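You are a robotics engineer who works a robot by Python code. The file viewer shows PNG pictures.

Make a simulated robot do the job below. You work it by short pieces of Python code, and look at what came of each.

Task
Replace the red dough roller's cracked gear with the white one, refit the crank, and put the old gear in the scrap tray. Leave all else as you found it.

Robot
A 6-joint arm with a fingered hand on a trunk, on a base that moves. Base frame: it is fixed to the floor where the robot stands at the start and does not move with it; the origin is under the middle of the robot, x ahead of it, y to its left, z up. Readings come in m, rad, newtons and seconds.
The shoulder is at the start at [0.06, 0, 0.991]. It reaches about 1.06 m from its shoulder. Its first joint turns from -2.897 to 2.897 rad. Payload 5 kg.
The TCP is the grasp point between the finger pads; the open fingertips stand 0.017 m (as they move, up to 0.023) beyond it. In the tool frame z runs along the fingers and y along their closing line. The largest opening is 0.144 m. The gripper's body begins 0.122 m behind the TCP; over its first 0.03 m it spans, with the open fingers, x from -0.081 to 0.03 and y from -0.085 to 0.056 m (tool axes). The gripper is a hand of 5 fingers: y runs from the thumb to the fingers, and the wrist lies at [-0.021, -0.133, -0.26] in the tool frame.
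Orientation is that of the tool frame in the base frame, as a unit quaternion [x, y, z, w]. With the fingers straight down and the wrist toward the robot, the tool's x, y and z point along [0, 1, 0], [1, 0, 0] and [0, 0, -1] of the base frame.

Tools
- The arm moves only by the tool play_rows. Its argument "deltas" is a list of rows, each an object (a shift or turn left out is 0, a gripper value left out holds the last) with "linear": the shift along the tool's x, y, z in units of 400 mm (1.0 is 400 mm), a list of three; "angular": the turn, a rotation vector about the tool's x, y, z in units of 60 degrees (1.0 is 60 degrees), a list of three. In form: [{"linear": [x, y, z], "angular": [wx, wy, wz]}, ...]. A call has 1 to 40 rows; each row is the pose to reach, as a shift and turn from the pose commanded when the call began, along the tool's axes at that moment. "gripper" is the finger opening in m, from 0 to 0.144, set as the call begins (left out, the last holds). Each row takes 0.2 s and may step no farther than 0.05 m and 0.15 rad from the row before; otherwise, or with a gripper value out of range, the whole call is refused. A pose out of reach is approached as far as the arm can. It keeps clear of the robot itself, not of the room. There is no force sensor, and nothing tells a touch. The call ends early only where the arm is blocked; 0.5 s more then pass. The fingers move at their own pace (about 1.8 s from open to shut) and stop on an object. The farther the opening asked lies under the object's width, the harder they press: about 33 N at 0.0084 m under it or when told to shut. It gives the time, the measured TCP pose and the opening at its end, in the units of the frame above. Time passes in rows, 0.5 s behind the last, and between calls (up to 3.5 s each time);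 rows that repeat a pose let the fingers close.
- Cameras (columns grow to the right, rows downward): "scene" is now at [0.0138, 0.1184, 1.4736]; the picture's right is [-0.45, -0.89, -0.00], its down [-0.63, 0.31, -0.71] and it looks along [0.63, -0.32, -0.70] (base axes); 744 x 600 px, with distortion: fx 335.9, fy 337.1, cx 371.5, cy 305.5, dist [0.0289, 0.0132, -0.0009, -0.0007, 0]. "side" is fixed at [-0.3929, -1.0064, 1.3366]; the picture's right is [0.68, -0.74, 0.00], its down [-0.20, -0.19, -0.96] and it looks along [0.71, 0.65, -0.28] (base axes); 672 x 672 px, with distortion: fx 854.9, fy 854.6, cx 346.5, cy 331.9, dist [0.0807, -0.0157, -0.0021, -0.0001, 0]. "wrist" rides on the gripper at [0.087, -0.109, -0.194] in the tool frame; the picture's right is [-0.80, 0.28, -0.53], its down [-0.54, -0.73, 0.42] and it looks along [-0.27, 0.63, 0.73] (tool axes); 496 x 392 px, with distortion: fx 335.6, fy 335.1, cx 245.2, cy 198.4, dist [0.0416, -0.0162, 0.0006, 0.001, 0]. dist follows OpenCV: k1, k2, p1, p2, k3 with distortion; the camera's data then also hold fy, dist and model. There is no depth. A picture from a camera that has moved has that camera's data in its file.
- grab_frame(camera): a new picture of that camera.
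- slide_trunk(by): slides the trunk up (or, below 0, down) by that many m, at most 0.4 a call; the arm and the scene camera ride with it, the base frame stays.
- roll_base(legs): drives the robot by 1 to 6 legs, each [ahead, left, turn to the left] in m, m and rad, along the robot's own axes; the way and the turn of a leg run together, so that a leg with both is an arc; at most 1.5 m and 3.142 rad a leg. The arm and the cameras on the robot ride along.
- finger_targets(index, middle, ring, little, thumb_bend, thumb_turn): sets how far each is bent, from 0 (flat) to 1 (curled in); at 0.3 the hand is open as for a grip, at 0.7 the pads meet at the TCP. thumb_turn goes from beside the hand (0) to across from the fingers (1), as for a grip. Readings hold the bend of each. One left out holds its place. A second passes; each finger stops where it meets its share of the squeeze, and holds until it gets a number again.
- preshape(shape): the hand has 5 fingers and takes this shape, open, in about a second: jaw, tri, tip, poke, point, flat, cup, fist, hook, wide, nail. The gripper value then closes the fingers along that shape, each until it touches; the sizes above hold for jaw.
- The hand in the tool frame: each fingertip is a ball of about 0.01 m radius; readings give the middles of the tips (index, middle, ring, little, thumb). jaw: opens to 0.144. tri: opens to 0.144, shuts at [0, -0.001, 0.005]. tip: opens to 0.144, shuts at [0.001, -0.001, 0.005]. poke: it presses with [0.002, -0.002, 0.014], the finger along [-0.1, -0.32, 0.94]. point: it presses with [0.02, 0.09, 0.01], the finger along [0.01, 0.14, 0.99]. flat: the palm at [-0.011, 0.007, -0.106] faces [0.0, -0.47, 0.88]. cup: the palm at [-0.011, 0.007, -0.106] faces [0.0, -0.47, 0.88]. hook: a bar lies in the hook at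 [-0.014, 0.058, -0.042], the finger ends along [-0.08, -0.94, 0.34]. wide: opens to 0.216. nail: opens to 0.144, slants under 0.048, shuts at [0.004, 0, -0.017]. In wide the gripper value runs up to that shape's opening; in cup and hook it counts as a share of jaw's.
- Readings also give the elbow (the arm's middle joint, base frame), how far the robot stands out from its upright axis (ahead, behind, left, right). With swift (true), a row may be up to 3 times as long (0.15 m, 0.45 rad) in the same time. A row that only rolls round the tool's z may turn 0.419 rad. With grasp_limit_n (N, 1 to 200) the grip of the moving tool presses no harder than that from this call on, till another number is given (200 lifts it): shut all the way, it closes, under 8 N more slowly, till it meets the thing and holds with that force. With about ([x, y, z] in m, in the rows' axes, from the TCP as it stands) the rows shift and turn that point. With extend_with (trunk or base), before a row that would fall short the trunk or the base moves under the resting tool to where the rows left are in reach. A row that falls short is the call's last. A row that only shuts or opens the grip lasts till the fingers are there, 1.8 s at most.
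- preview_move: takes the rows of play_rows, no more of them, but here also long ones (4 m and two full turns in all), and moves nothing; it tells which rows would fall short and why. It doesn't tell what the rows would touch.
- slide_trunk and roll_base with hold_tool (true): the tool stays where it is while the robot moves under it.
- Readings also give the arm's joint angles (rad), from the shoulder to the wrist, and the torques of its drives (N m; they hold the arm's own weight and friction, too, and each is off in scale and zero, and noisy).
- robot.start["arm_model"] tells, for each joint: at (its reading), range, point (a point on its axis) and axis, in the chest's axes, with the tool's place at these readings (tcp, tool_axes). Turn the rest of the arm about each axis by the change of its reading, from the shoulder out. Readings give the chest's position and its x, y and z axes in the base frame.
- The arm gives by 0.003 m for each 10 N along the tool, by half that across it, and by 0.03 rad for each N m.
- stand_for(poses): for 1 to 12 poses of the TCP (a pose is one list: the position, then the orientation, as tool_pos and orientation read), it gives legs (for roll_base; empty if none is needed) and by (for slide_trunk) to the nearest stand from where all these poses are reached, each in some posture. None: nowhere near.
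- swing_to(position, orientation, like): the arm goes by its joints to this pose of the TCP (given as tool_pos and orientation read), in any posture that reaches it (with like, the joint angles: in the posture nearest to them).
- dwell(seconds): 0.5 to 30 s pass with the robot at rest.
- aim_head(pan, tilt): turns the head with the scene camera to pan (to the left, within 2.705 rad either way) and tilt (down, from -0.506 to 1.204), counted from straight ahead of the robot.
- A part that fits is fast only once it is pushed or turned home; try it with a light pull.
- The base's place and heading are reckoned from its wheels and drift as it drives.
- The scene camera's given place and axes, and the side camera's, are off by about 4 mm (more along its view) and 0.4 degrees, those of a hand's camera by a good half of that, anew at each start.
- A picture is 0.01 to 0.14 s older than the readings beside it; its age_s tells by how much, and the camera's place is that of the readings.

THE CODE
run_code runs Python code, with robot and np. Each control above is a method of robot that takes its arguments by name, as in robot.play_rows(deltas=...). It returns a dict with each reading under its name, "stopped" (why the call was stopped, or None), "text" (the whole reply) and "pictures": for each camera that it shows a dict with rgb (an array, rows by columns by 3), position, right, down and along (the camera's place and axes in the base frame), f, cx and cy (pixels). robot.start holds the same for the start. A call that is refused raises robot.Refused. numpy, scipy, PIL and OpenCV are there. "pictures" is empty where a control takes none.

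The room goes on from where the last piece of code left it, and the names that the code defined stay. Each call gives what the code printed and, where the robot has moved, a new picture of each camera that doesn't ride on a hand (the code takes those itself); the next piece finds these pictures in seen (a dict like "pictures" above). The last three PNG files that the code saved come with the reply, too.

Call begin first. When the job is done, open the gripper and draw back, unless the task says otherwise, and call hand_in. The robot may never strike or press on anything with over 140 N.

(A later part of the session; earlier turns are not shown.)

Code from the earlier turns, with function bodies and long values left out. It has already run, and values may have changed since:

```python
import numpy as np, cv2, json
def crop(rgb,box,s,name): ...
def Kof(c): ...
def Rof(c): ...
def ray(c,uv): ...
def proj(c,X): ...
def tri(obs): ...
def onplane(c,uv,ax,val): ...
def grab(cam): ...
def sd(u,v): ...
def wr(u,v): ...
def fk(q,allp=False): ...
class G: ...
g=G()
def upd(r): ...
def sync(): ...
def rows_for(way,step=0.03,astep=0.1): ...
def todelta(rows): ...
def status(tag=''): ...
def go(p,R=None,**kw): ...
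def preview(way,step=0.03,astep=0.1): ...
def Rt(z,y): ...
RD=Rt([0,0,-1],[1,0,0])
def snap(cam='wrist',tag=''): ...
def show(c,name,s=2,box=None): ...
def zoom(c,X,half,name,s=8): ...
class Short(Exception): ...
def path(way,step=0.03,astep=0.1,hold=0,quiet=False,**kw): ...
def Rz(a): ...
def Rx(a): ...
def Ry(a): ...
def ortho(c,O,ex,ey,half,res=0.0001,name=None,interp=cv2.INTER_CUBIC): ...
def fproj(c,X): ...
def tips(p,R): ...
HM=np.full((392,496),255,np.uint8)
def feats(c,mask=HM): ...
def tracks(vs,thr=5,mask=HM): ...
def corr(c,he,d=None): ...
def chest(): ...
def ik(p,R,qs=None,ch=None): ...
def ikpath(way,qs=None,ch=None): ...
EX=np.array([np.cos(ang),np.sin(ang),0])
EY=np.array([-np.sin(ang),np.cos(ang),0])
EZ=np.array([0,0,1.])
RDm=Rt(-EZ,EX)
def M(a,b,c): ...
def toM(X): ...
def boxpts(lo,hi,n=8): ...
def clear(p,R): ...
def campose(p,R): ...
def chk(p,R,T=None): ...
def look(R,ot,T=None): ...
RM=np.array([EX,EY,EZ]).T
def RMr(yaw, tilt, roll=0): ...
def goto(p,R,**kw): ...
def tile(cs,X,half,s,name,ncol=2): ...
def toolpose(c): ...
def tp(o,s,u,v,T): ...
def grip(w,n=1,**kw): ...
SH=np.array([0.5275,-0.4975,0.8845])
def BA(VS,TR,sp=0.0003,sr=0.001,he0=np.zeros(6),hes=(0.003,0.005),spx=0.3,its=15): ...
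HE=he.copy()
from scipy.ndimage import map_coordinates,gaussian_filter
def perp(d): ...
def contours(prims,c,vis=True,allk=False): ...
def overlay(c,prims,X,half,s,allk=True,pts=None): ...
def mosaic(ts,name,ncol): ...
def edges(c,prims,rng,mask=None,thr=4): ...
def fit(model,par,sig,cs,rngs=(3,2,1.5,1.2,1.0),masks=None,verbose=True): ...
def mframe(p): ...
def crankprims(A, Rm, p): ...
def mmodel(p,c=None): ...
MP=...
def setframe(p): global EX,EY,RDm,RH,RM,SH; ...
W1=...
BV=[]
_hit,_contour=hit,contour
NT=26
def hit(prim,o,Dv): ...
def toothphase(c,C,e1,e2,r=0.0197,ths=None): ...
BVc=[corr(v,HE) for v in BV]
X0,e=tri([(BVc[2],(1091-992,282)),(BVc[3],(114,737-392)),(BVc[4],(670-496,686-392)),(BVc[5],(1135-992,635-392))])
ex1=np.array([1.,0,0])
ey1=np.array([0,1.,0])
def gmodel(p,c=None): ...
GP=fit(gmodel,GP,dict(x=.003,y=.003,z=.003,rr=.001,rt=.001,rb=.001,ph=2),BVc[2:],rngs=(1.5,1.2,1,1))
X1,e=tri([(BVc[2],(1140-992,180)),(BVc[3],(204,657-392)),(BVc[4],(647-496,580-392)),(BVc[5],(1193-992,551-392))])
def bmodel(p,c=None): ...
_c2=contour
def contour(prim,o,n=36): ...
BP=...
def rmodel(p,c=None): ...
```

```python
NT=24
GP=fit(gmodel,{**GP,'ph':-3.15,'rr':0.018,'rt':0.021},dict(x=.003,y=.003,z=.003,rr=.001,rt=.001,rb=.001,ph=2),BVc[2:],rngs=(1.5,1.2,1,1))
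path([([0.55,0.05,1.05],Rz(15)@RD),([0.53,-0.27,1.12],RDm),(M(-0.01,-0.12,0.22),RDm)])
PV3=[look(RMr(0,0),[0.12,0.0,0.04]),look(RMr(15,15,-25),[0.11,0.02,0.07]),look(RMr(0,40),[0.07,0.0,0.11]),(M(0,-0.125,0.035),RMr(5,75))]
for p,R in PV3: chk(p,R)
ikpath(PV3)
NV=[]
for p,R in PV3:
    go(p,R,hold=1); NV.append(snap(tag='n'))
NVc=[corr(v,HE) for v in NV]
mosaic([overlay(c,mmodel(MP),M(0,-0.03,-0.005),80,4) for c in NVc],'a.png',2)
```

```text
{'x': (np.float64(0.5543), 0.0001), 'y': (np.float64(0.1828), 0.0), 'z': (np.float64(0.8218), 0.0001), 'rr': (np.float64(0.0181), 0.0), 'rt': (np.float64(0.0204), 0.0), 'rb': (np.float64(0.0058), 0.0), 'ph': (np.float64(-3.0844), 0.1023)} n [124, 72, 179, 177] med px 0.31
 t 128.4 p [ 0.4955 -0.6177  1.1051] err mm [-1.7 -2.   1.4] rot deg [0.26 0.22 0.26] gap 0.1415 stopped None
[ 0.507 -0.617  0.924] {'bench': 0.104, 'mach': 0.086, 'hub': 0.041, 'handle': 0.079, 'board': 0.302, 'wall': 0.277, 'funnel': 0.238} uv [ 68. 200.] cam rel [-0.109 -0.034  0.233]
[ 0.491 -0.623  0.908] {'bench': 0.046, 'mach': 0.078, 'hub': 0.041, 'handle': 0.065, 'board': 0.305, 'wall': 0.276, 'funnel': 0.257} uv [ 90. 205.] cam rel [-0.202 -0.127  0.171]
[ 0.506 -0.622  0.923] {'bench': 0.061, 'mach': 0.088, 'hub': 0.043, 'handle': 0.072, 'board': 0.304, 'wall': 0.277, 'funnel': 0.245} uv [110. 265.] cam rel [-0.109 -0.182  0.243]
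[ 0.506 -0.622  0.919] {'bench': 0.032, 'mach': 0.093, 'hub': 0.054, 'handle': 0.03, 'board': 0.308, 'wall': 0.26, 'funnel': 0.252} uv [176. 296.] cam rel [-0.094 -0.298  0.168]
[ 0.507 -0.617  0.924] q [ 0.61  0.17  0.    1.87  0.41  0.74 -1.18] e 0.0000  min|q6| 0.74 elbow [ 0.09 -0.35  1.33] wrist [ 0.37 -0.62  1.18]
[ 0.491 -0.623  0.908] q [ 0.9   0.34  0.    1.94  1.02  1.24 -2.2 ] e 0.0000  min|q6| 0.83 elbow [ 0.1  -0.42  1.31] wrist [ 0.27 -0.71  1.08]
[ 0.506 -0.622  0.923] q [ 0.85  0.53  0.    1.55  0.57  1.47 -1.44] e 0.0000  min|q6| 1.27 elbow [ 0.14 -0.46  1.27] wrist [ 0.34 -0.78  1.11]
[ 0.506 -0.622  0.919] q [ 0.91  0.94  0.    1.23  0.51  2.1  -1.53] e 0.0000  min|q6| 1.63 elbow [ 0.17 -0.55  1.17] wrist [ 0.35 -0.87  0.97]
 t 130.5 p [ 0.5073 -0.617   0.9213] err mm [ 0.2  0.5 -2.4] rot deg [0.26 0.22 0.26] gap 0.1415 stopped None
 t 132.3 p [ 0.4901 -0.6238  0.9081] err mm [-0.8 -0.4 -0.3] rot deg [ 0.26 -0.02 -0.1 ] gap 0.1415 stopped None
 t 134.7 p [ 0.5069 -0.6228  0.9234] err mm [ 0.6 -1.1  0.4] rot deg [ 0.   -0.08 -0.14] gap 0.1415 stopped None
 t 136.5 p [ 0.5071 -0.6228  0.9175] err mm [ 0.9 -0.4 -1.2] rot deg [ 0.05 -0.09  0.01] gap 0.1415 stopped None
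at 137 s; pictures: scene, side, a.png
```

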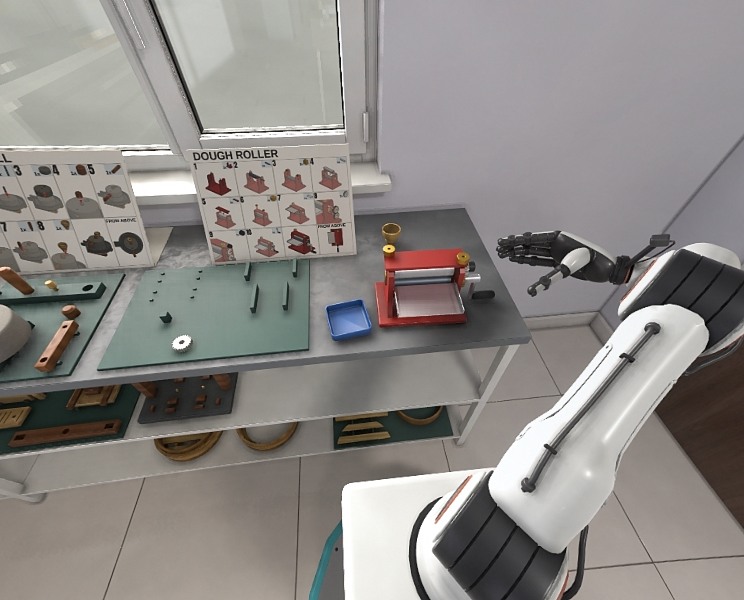

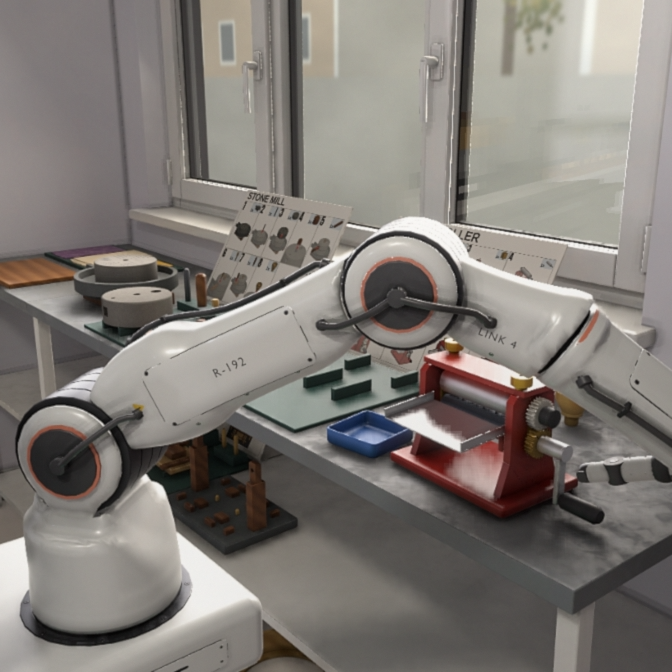

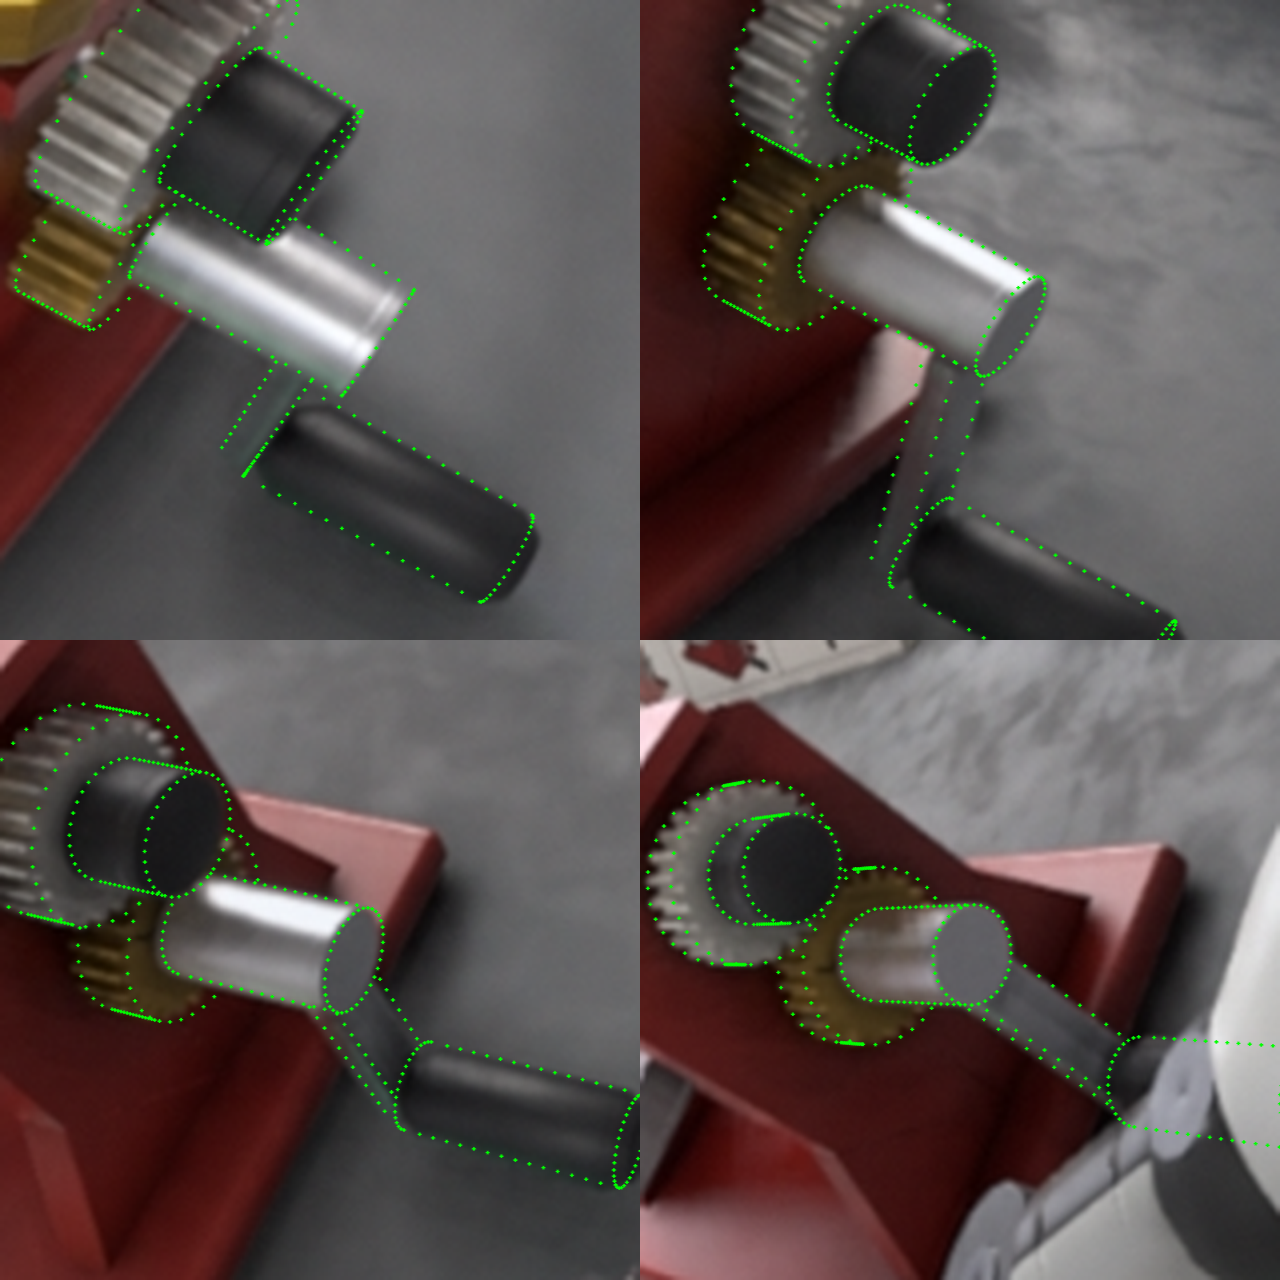

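```python
MP0=dict(MP); MP['pitch']=0; MP['he']=0.092
MP=fit(mmodel,MP,dict(x=.003,y=.003,z=.002,yaw=0.2,ca=2),NVc,rngs=(2,1.5,1.2),masks=[HM]*4); setframe(MP)
go(M(0,-0.14,0.06),RMr(0,78))
def fs(): print('gap',g.r['finger_gap'],g.r['shape'],g.r['bend'],g.r['fingertips'])
upd(robot.preshape(shape='tri')); fs()
grip(0.05,2,grasp_limit_n=25); fs()
upd(robot.finger_targets(ring=0.3,little=0.3)); fs()
upd(robot.finger_targets(index=0.64,middle=0.64,thumb_bend=0.64)); fs()
go(M(0,-0.14,0.065)); fs()
c=snap(); show(c,'a.png'); print(g.r['text'])
```

```text
{'x': (np.float64(0.5275), 0.0001), 'y': (np.float64(-0.4991), 0.0), 'z': (np.float64(0.8838), 0.0001), 'yaw': (np.float64(-9.9121), 0.1231), 'ca': (np.float64(-0.6128), 0.1054)} n [140, 137, 148, 142] med px 0.34
 t 137.2 p [ 0.5049 -0.6391  0.9452] err mm [ 1.5 -2.1  1.4] rot deg [ 0.34 -0.27 -0.1 ] gap 0.1415 stopped None
gap 0.1415 tri [0.31, 0.3, 0.92, 0.93, 0.31, 0.97] [[0.0122, 0.081, 0.0053], [-0.0129, 0.0823, 0.0057], [-0.0351, -0.011, -0.0725], [-0.0505, -0.0131, -0.08], [-0.0005, -0.0827, 0.0033]]
gap 0.051 tri [0.56, 0.57, 0.95, 0.96, 0.56, 1.0] [[0.0124, 0.0348, 0.0051], [-0.0122, 0.0351, 0.0055], [-0.036, -0.0097, -0.0796], [-0.0528, -0.0119, -0.0881], [-0.0001, -0.0351, 0.0037]]
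gap 0.0572 fingers [0.56, 0.57, 0.85, 0.86, 0.56, 1.0] [[0.0124, 0.0348, 0.0051], [-0.0122, 0.0351, 0.0055], [-0.0377, -0.0028, -0.054], [-0.0552, -0.0067, -0.0654], [-0.0001, -0.0351, 0.0037]]
gap 0.0288 fingers [0.63, 0.64, 0.72, 0.74, 0.66, 1.0] [[0.0095, 0.0206, 0.006], [-0.0154, 0.021, 0.0061], [-0.0388, 0.0244, -0.0268], [-0.0547, 0.0153, -0.0446], [0.0017, -0.0214, 0.0054]]
 t 143.5 p [ 0.5052 -0.6368  0.9503] err mm [1.8 0.2 1.5] rot deg [0.07 0.06 0.15] gap 0.0289 stopped None
gap 0.0289 fingers [0.63, 0.64, 0.61, 0.72, 0.65, 1.0] [[0.0095, 0.0206, 0.006], [-0.0154, 0.021, 0.0061], [-0.0379, 0.0383, -0.0186], [-0.0538, 0.0199, -0.0376], [0.0017, -0.0214, 0.0054]]
clock: 143.5
tool_pos: [0.5052, -0.6368, 0.9503]
orientation: [0.594, 0.5, 0.481, -0.406]
finger_gap: 0.0289
shape: fingers
bend: [0.63, 0.64, 0.61, 0.72, 0.65, 1.0]
fingertips: [[0.0095, 0.0206, 0.006], [-0.0154, 0.021, 0.0061], [-0.0379, 0.0383, -0.0186], [-0.0538, 0.0199, -0.0376], [0.0017, -0.0214, 0.0054]]
joint angles: [0.939, 0.894, 0.0, 1.274, 0.579, 2.082, -1.471]
joint torques: [-0.45, -34.63, 0.07, -13.44, 3.27, 2.87, -0.07]
elbow: [0.1589, -0.548, 1.181]
joints allow a turn about the tool's z of: [1.745, -0.698]
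trunk travel left (down, up): [-0.4, 0.19]
robot x, y, heading: [-0.036, -0.2754, -0.147]
stands out: [0.685, 0.319, 0.319, 0.593]
chest position: [-0.0382, -0.2752, 0.9902]
chest axes: [[0.989, -0.148, -0.001], [0.148, 0.989, 0.0011], [0.0008, -0.0013, 1.0]]
head pan, tilt: [-0.101, 0.85]
at 143 s; pictures: scene, side, a.png
```

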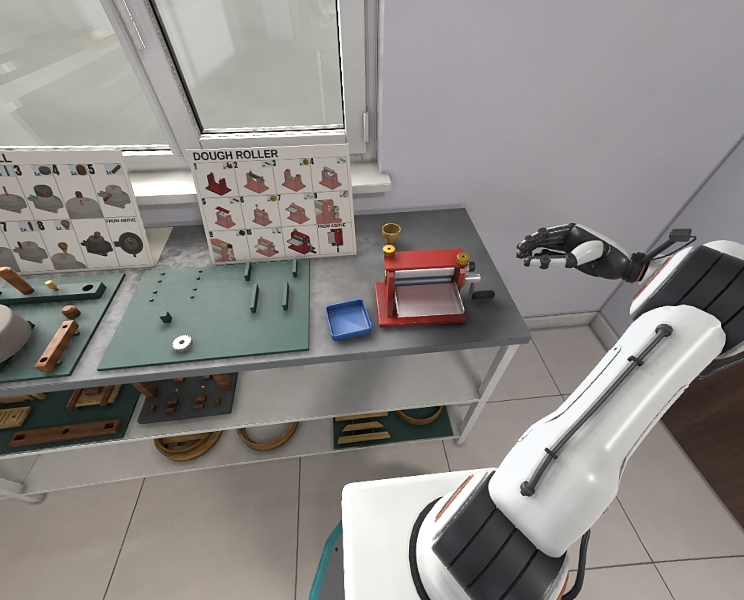

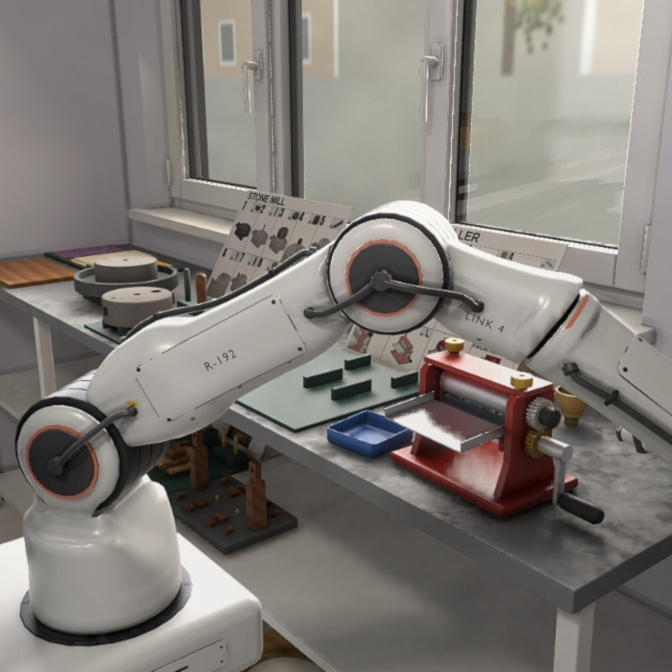

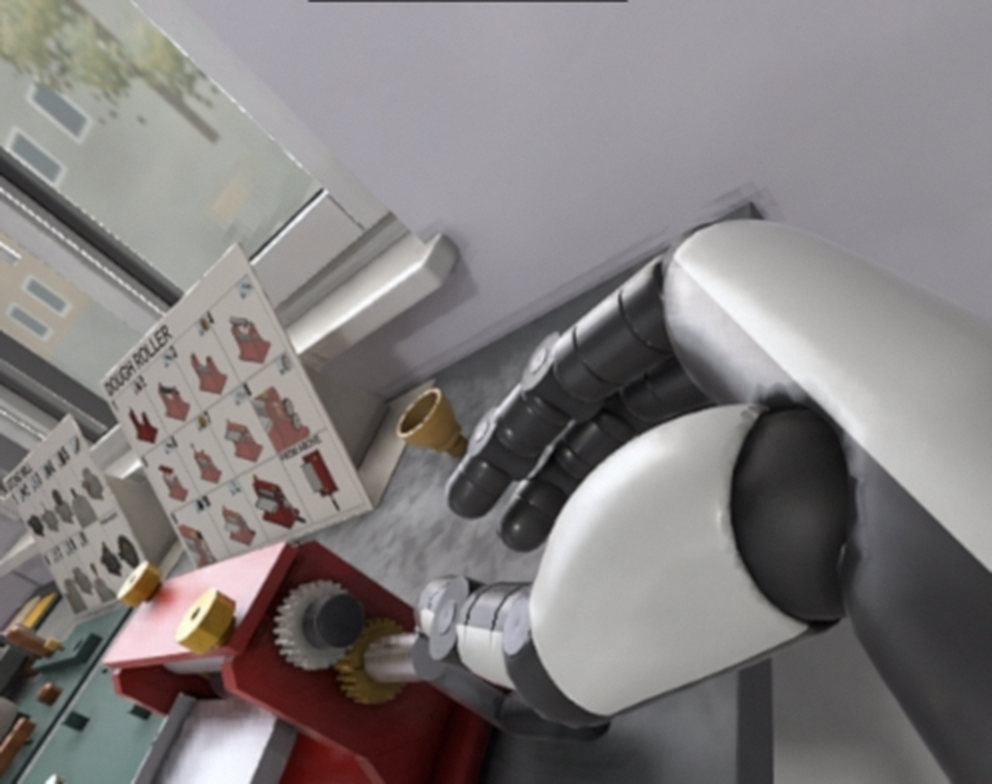

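```python
upd(robot.preshape(shape='jaw')); grip(0.062,2,grasp_limit_n=40); fs()
RC=RMr(0,78); HT=np.array([-0.003,0.0015,0.005]); SG=0.023
PC=M(0,-SG,0)-RC@HT
ikpath([(PC-0.06*RC[:,2],RC),(PC,RC)])
go(PC-0.09*RC[:,2],RC); go(PC-0.04*RC[:,2],RC,step=0.012,hold=1)
c=snap(tag='pre'); cc=corr(c,HE)
mosaic([overlay(cc,mmodel(MP),M(0,-0.03,-0.005),100,5,pts=g.p+np.array(g.r['fingertips'])@g.R.T)],'a.png',1)
print(toM(g.p+np.array(g.r['fingertips'])@g.R.T))
```

```text
gap 0.0615 jaw [0.53, 0.53, 0.53, 0.53, 0.53, 1.0] [[0.0093, 0.041, 0.0059], [-0.0155, 0.0413, 0.0063], [-0.0384, 0.0416, -0.0011], [-0.0606, 0.0449, -0.0172], [0.0001, -0.0412, 0.0041]]
[ 0.511 -0.584  0.9  ] q [ 0.89  0.87  0.    1.47  0.67  1.96 -1.55] e 0.0000  min|q6| 1.96 elbow [ 0.17 -0.54  1.19] wrist [ 0.34 -0.82  0.93]
[ 0.521 -0.526  0.888] q [ 0.82  0.8   0.    1.64  0.77  1.86 -1.6 ] e 0.0000  min|q6| 1.86 elbow [ 0.18 -0.52  1.21] wrist [ 0.35 -0.76  0.92]
 t 147.1 p [ 0.5056 -0.6106  0.9073] err mm [-0.6  1.8  0.8] rot deg [ 0.29 -0.2   0.07] gap 0.0612 stopped None
 t 148.7 p [ 0.5148 -0.5647  0.8964] err mm [ 0.2 -0.5  0.3] rot deg [ 0.02 -0.01 -0.01] gap 0.0612 stopped None
[[ 0.0397 -0.0591  0.0205]
 [ 0.04   -0.0639 -0.0039]
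 [ 0.0403 -0.0759 -0.0247]
 [ 0.0436 -0.0962 -0.0431]
 [-0.0425 -0.0628  0.0119]]
at 149 s; pictures: scene, side, a.png
```

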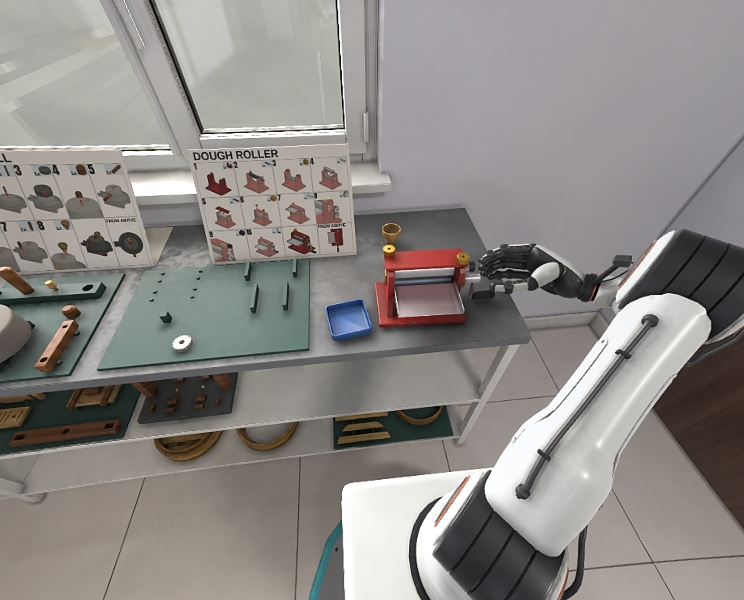

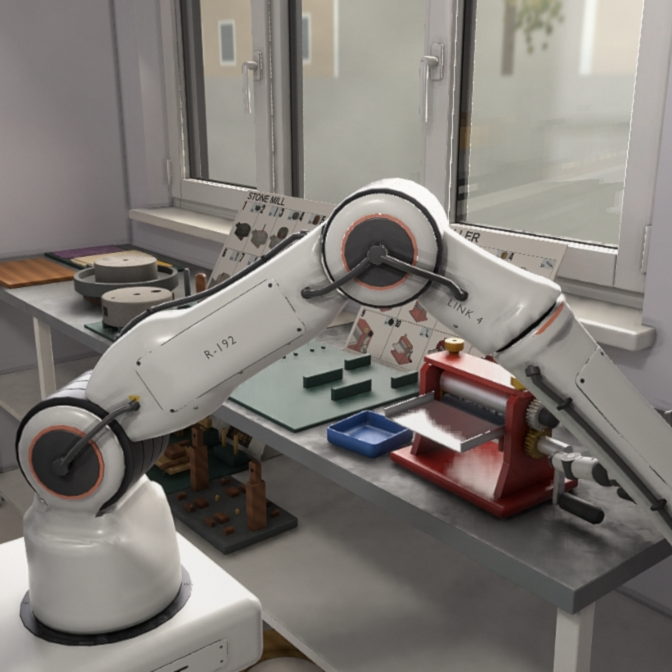

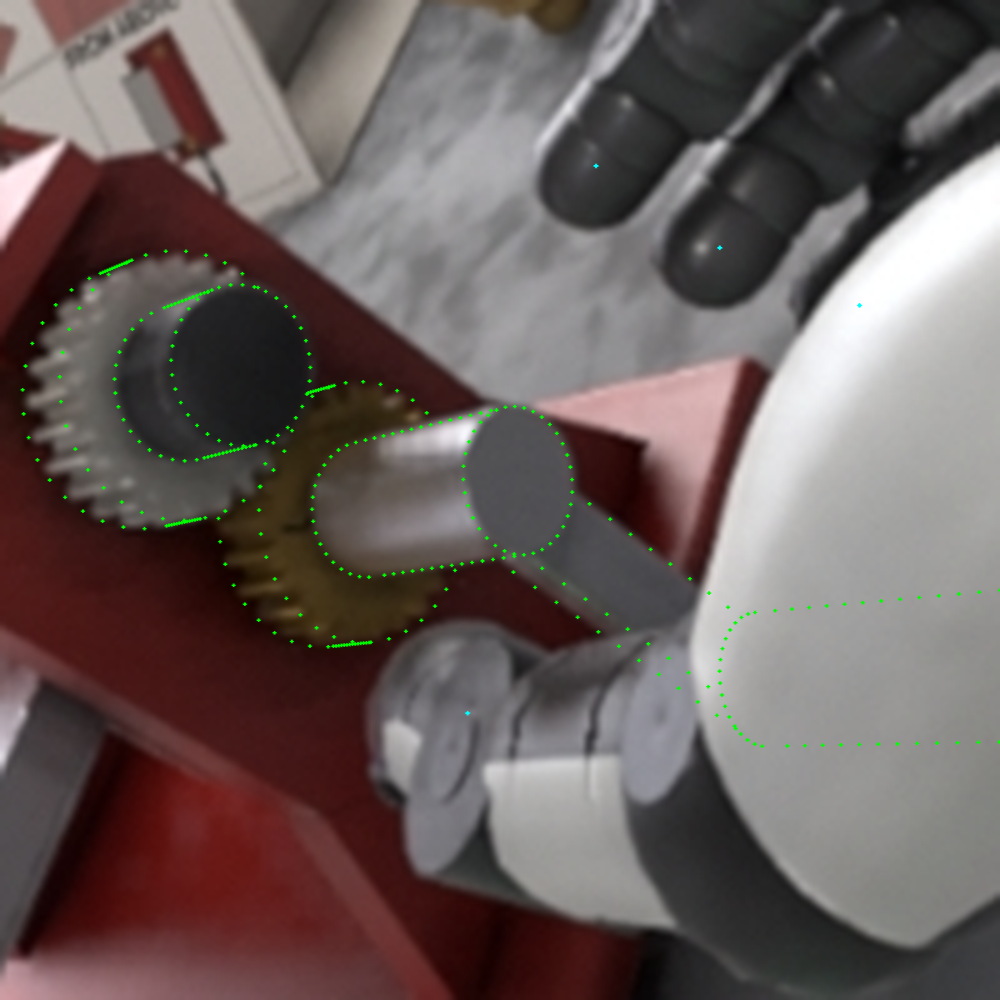

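```python
go(PC,RC,step=0.008,hold=1)
c0=snap(tag='crank pre'); T0=np.array(g.r['joint torques'])
upd(robot.finger_targets(index=0.60,middle=0.60,thumb_bend=0.60)); fs()
c1=snap()
upd(robot.finger_targets(index=0.75,middle=0.75,thumb_bend=0.75)); fs()
upd(robot.dwell(seconds=1.0)); fs(); status()
c2=snap(tag='crank grip'); CG0=c2
mosaic([overlay(corr(c,HE),mmodel(MP),M(0,-0.02,0.0),70,5) for c in (c0,c2)],'a.png',2)
print(toM(g.p+np.array(g.r['fingertips'])@g.R.T)); print(T0,g.r['joint torques'])
```

```text
t 150.1 p [ 0.5207 -0.5243  0.8871] err mm [-0.7  1.4 -0.7] rot deg [ 0.02 -0.01 -0.01] gap 0.0612 stopped None
gap 0.0434 fingers [0.6, 0.6, 0.53, 0.53, 0.58, 1.0] [[0.0086, 0.0281, 0.0063], [-0.0159, 0.0278, 0.0059], [-0.0384, 0.0416, -0.0011], [-0.0606, 0.0449, -0.0172], [0.0023, -0.0301, 0.0044]]
gap 0.0174 fingers [0.68, 0.7, 0.53, 0.53, 0.69, 1.0] [[0.0107, 0.0169, 0.0032], [-0.0151, 0.0152, 0.0017], [-0.0384, 0.0416, -0.0011], [-0.0606, 0.0449, -0.0172], [0.0043, -0.0157, 0.0058]]
gap 0.0174 fingers [0.68, 0.7, 0.53, 0.53, 0.69, 1.0] [[0.0107, 0.0169, 0.0032], [-0.0151, 0.0152, 0.0017], [-0.0384, 0.0416, -0.0011], [-0.0606, 0.0449, -0.0172], [0.0043, -0.0157, 0.0058]]
 t 153.0 p [ 0.519  -0.526   0.8875] err mm [-2.4 -0.3 -0.3] rot deg [0.25 0.02 0.45] gap 0.0174 stopped None
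[[ 0.0131 -0.0225  0.0135]
 [ 0.0114 -0.0293 -0.0114]
 [ 0.0378 -0.0365 -0.0337]
 [ 0.0413 -0.0568 -0.0522]
 [-0.0195 -0.0215  0.0068]]
[ -0.42 -30.45   0.08 -10.89   2.58   3.01  -0.15] [-1.14, -31.26, -0.72, -12.42, 3.42, 2.73, -0.17]
at 153 s; pictures: scene, side, a.png
```

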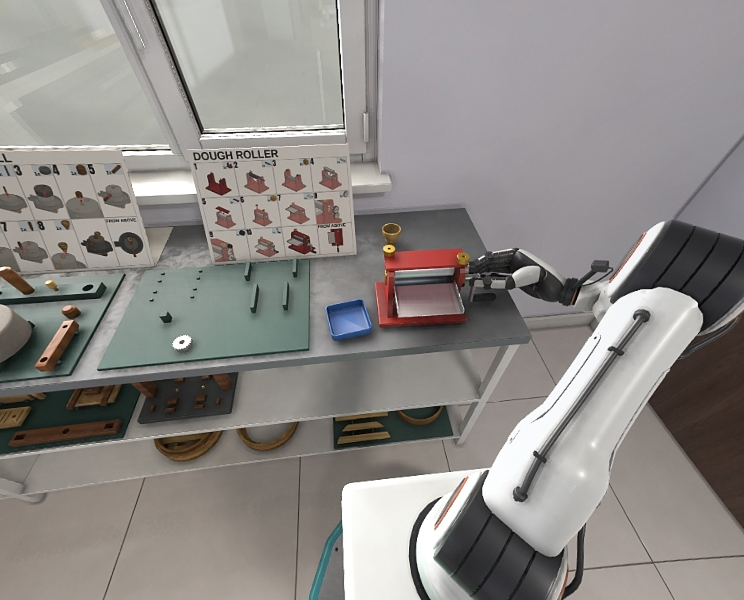

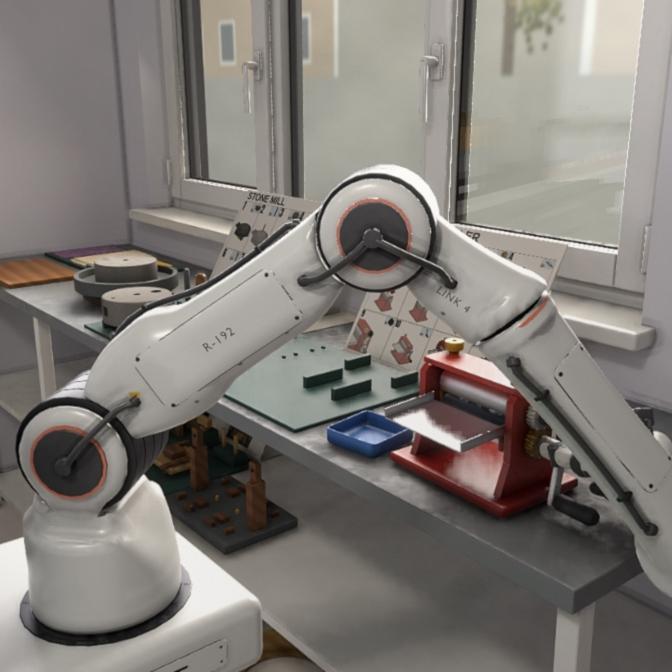

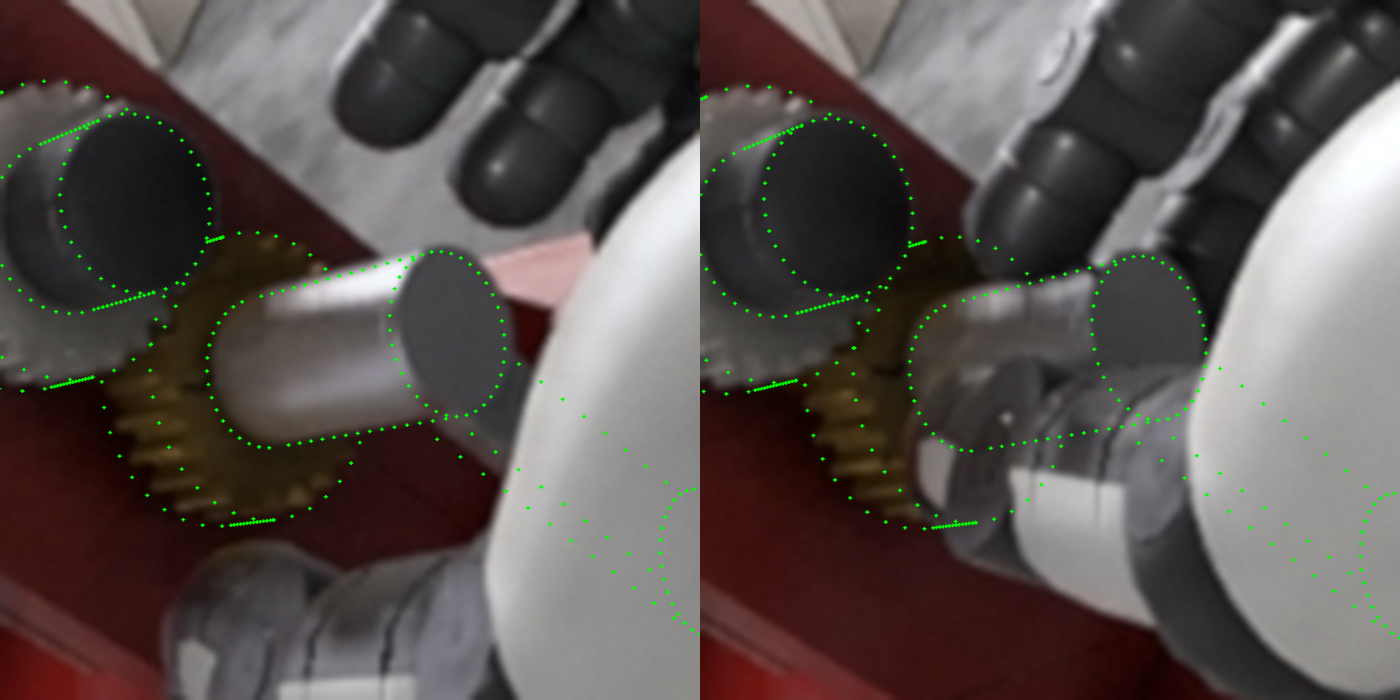

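```python
def relM(c): 
    p,R=toolpose(c);return toM((p+c['tp'])/2)
seqs=[c2]
for d in (0.004,0.010):
    go(PC-d*EY,RC,step=0.002,hold=1); c=snap(); seqs.append(c); print(d,relM(c)-toM(PC),g.r['joint torques']); fs()
mosaic([overlay(corr(c,HE),mmodel(MP),M(0,-0.02,0.0),70,4) for c in seqs],'a.png',3)
```

```text
t 153.7 p [ 0.519  -0.5265  0.8877] err mm [-1.7  3.1 -0.1] rot deg [0.32 0.1  0.73] gap 0.0173 stopped None
0.004 [-0.002  -0.0012 -0.0007] [1.93, -31.91, -0.59, -13.6, 4.34, 2.75, -0.05]
gap 0.0173 fingers [0.69, 0.7, 0.53, 0.53, 0.69, 1.0] [[0.0107, 0.0169, 0.0032], [-0.0151, 0.0152, 0.0017], [-0.0384, 0.0416, -0.0011], [-0.0606, 0.0449, -0.0172], [0.0032, -0.015, 0.005]]
 t 154.6 p [ 0.5185 -0.5346  0.8876] err mm [-1.1  1.  -0.2] rot deg [ 0.31 -0.05  0.4 ] gap 0.0171 stopped None
0.01 [-0.0014 -0.0099 -0.0007] [0.13, -30.88, 0.02, -12.87, 3.56, 2.37, -0.13]
gap 0.0171 fingers [0.69, 0.7, 0.53, 0.53, 0.69, 1.0] [[0.0095, 0.0153, 0.0027], [-0.0151, 0.0152, 0.0017], [-0.0384, 0.0416, -0.0011], [-0.0606, 0.0449, -0.0172], [0.0032, -0.015, 0.005]]
at 155 s; pictures: scene, side, a.png
```

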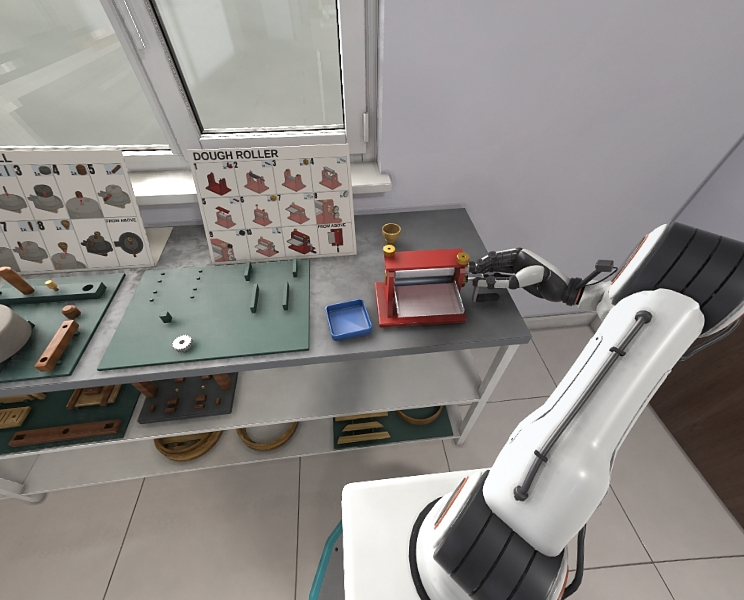

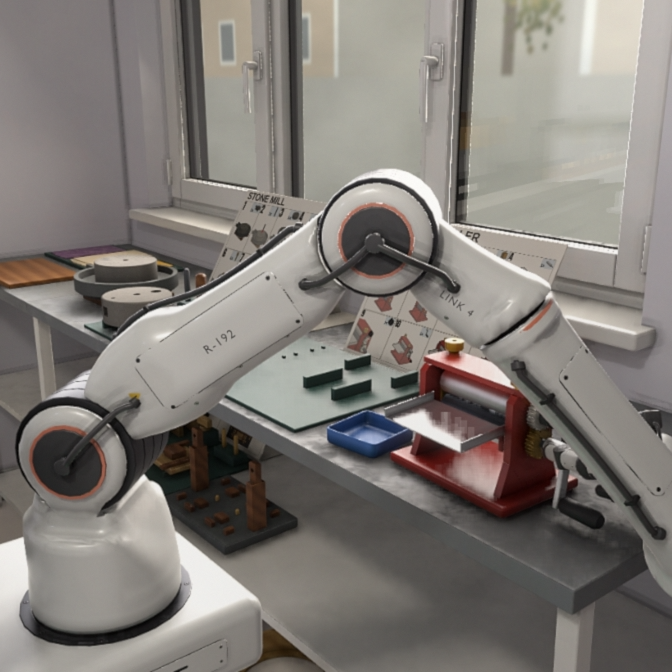

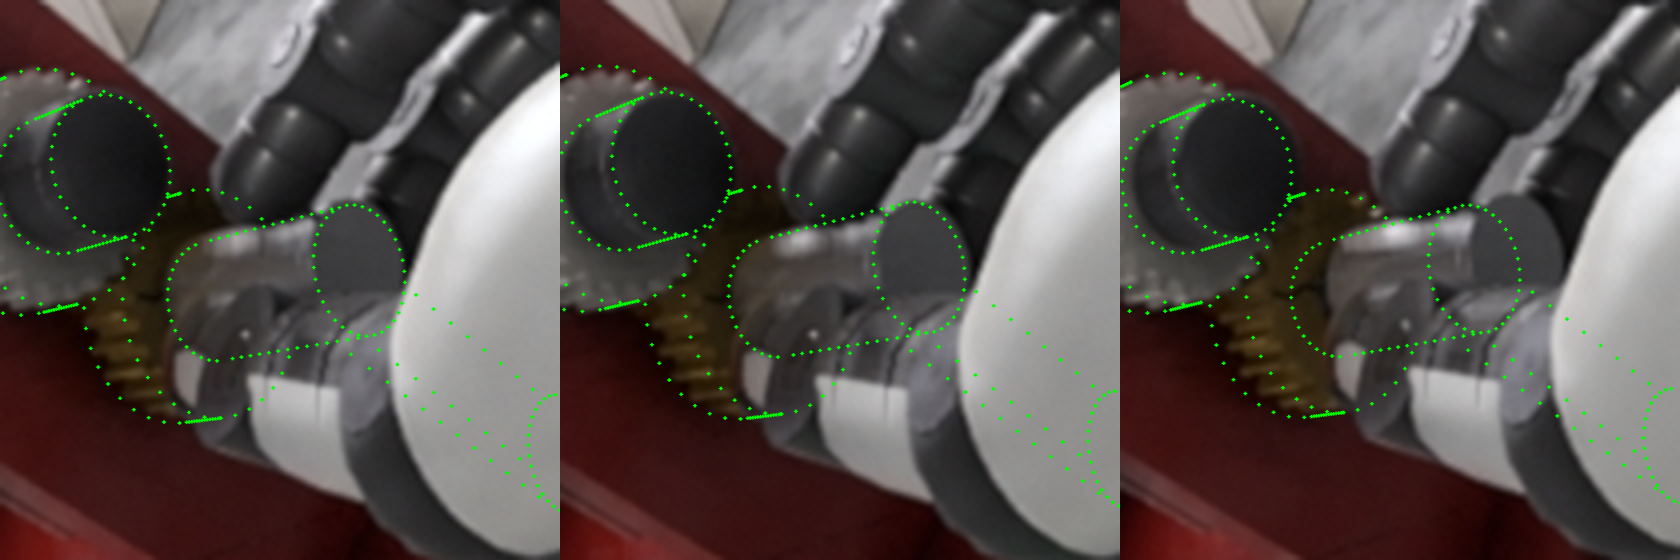

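```python
seqs=[]
for d in (0.02,0.032,0.05):
    go(PC-d*EY-0.001*EX,RC,step=0.003,hold=1); c=snap(tag='crank out %g'%d); seqs.append(c); print(d,relM(c)-toM(PC),g.r['joint torques']); fs()
mosaic([overlay(corr(c,HE),None,M(0,-0.03,0.0),70,4) for c in seqs],'a.png',3); CO=seqs
```

```text
t 155.8 p [ 0.516  -0.5434  0.8877] err mm [-0.9  1.8 -0.1] rot deg [ 0.31 -0.05  0.4 ] gap 0.017 stopped None
0.02 [-0.0021 -0.0191 -0.0001] [-0.13, -32.51, -0.38, -12.96, 3.65, 2.7, -0.06]
gap 0.017 fingers [0.69, 0.7, 0.53, 0.53, 0.69, 1.0] [[0.0095, 0.0153, 0.0027], [-0.0166, 0.0143, 0.0016], [-0.0384, 0.0416, -0.0011], [-0.0606, 0.0449, -0.0172], [0.0032, -0.015, 0.005]]
 t 157.1 p [ 0.5137 -0.555   0.8884] err mm [-1.2  2.1  0.6] rot deg [ 0.29 -0.06  0.28] gap 0.017 stopped None
0.032 [-0.0017 -0.0307 -0.0004] [0.28, -31.94, 0.05, -12.95, 3.49, 2.35, -0.15]
gap 0.017 fingers [0.69, 0.7, 0.53, 0.53, 0.69, 1.0] [[0.0095, 0.0153, 0.0027], [-0.0166, 0.0143, 0.0016], [-0.0384, 0.0416, -0.0011], [-0.0606, 0.0449, -0.0172], [0.0032, -0.015, 0.005]]
 t 158.6 p [ 0.5129 -0.5755  0.8871] err mm [ 1.1 -0.7 -0.7] rot deg [0.2  0.05 0.16] gap 0.0169 stopped None
0.05 [ 0.0002 -0.0505 -0.0005] [-1.08, -33.47, 0.37, -12.32, 2.95, 3.26, -0.07]
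gap 0.0169 fingers [0.69, 0.7, 0.53, 0.53, 0.69, 1.0] [[0.0095, 0.0153, 0.0027], [-0.0166, 0.0143, 0.0016], [-0.0384, 0.0416, -0.0011], [-0.0606, 0.0449, -0.0172], [0.0032, -0.015, 0.005]]
at 159 s; pictures: scene, side, a.png
```

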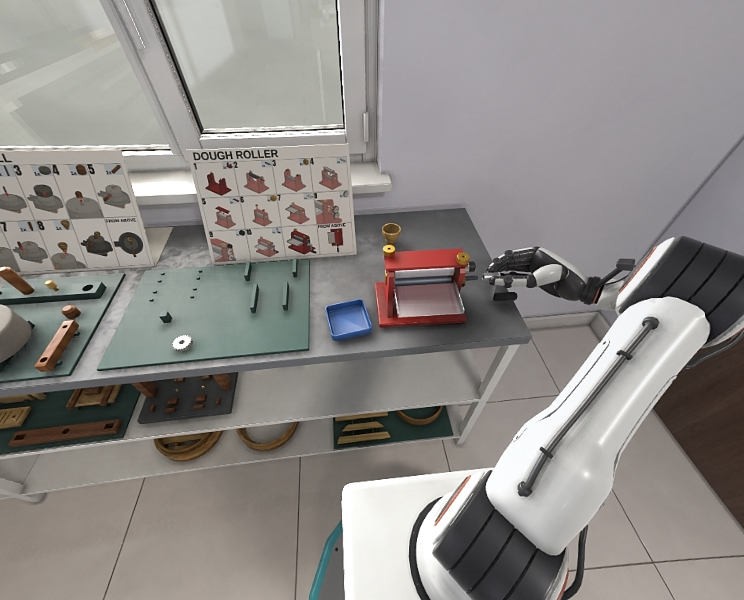

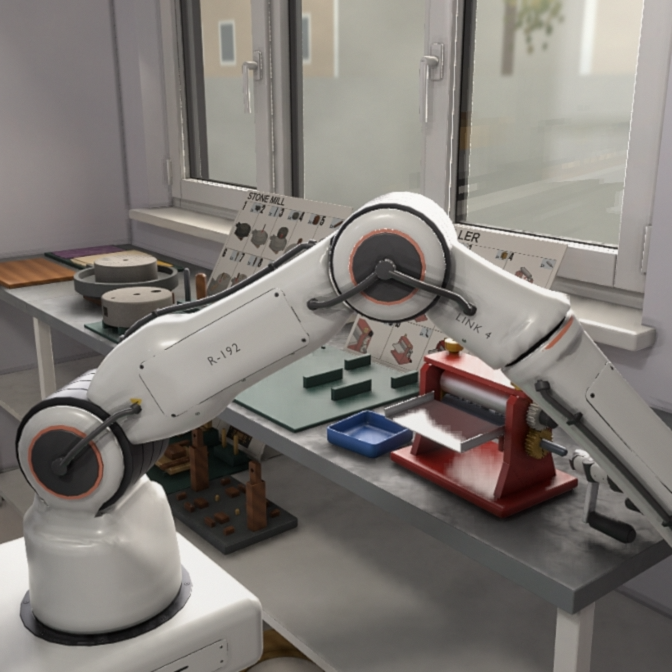

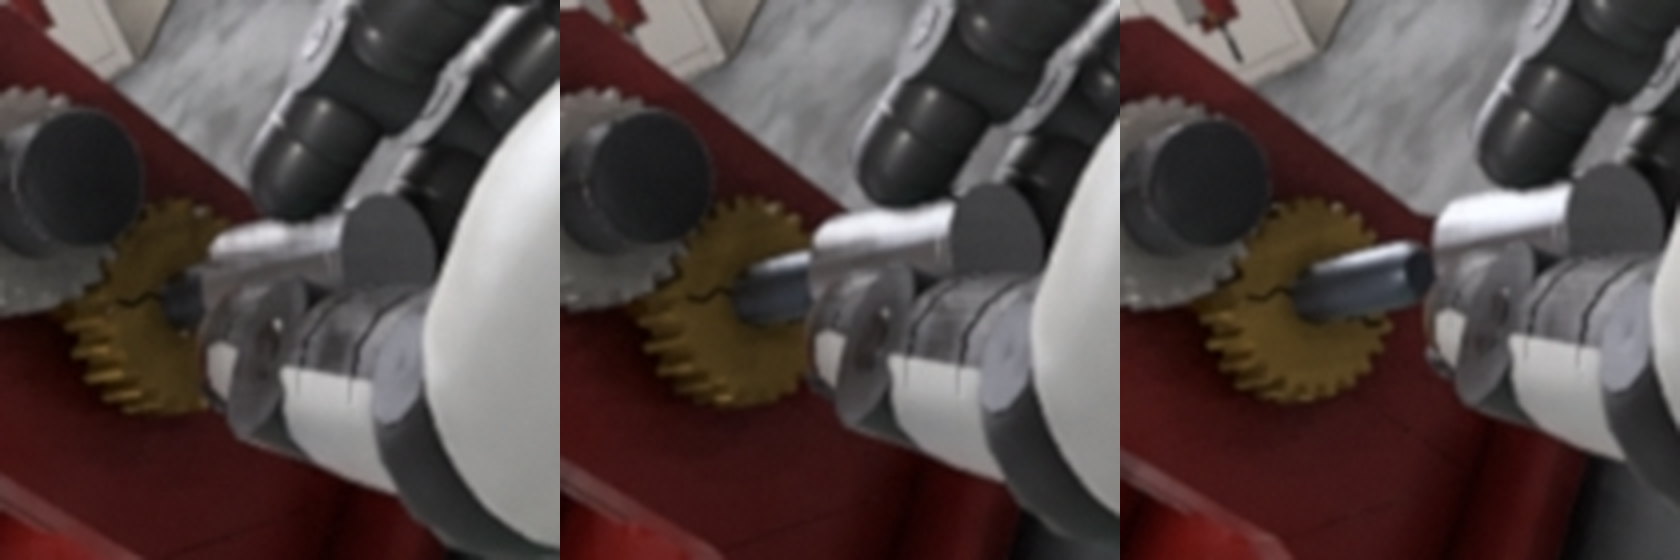

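```python
RP0=RMr(0,-12)   # hub axis straight down
go(M(0,-0.09,0.03),RC,step=0.015); go(M(-0.02,-0.10,0.17),RMr(0,60),step=0.02,astep=0.06); go([0.46,-0.52,1.10],RP0,step=0.02,astep=0.06,hold=1)
upd(robot.aim_head(pan=-0.4,tilt=0.6))
IH=[[snap('wrist'),snap('side'),snap('scene')]]; fs()
go([0.46,-0.52,1.10],Rz(50)@RP0,astep=0.06,hold=1)
IH.append([snap('wrist'),snap('side'),snap('scene')]); fs()
# crank in the tool frame as gripped
A_t=RC.T@(SH-PC+0.001*EX); Rm_t=RC.T@RM
print(A_t)
def inhand(p,c):
    tp_,tR_=c['tpose'];A=tp_+tR_@(A_t+np.array([p['x'],p['y'],p['z']]));Rm=tR_@Rm_t@Rx(p['rx'])@Rz(p['rz'])@Ry(p['ry'])
    A=A+(tR_@Rm_t@np.array([0,-SG,0])-Rm@np.array([0,-SG,0]))
    if c['cam']!='wrist': A=A+Rof(c).T@np.array([p[c['cam']+'u'],p[c['cam']+'v'],0])
    pr=crankprims(A,Rm,MP);pr[0]=pr[0][:4]+('abs',)
    tipsw=tp_+np.array(c['tips'])@tR_.T
    return pr
def prep(trip):
    w_=trip[0];p,R=toolpose(w_);out=[]
    for c in trip:
        c2=corr(c,HE) if c['cam']=='wrist' else dict(c);c2['tpose']=(p,R);c2['tips']=g.r['fingertips'];out.append(c2)
    return out
IHc=[prep(t) for t in IH]
HP=dict(x=0,y=0,z=0,rx=0,ry=6,rz=0,sideu=0,sidev=0,sceneu=0,scenev=0)
mosaic([overlay(c,inhand(HP,c),c['tpose'][0]+c['tpose'][1]@[-0.02,0,-0.01],h,s,pts=c['tpose'][0]+np.array(c['tips'])@c['tpose'][1].T) for t in IHc for c,(h,s) in zip(t,[(62,4),(62,4),(62,4)])],'a.png',3)
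```

```text
t 159.5 p [ 0.5122 -0.5885  0.9142] err mm [ 0.2 -0.7  0.4] rot deg [0.2  0.05 0.16] gap 0.0169 stopped None
 t 161.5 p [ 0.49   -0.5944  1.055 ] err mm [-0.6 -0.2  1.2] rot deg [ 0.1  -0.15  0.09] gap 0.0168 stopped None
 t 166.6 p [ 0.4598 -0.5213  1.0995] err mm [-0.2 -1.3 -0.5] rot deg [ 0.18 -0.15  0.14] gap 0.0168 stopped None
gap 0.0168 fingers [0.69, 0.7, 0.53, 0.53, 0.69, 1.0] [[0.0095, 0.0153, 0.0027], [-0.0161, 0.0137, 0.0009], [-0.0384, 0.0416, -0.0011], [-0.0606, 0.0449, -0.0172], [0.0032, -0.015, 0.005]]
 t 171.3 p [ 0.46   -0.5212  1.0997] err mm [ 0.  -1.2 -0.3] rot deg [ 0.16 -0.23  0.01] gap 0.0168 stopped None
gap 0.0168 fingers [0.69, 0.7, 0.53, 0.53, 0.69, 1.0] [[0.0095, 0.0153, 0.0027], [-0.0161, 0.0137, 0.0009], [-0.0384, 0.0416, -0.0011], [-0.0606, 0.0449, -0.0172], [0.0032, -0.015, 0.005]]
[0.0018 0.0025 0.0275]
at 171 s; pictures: scene, side, a.png
```

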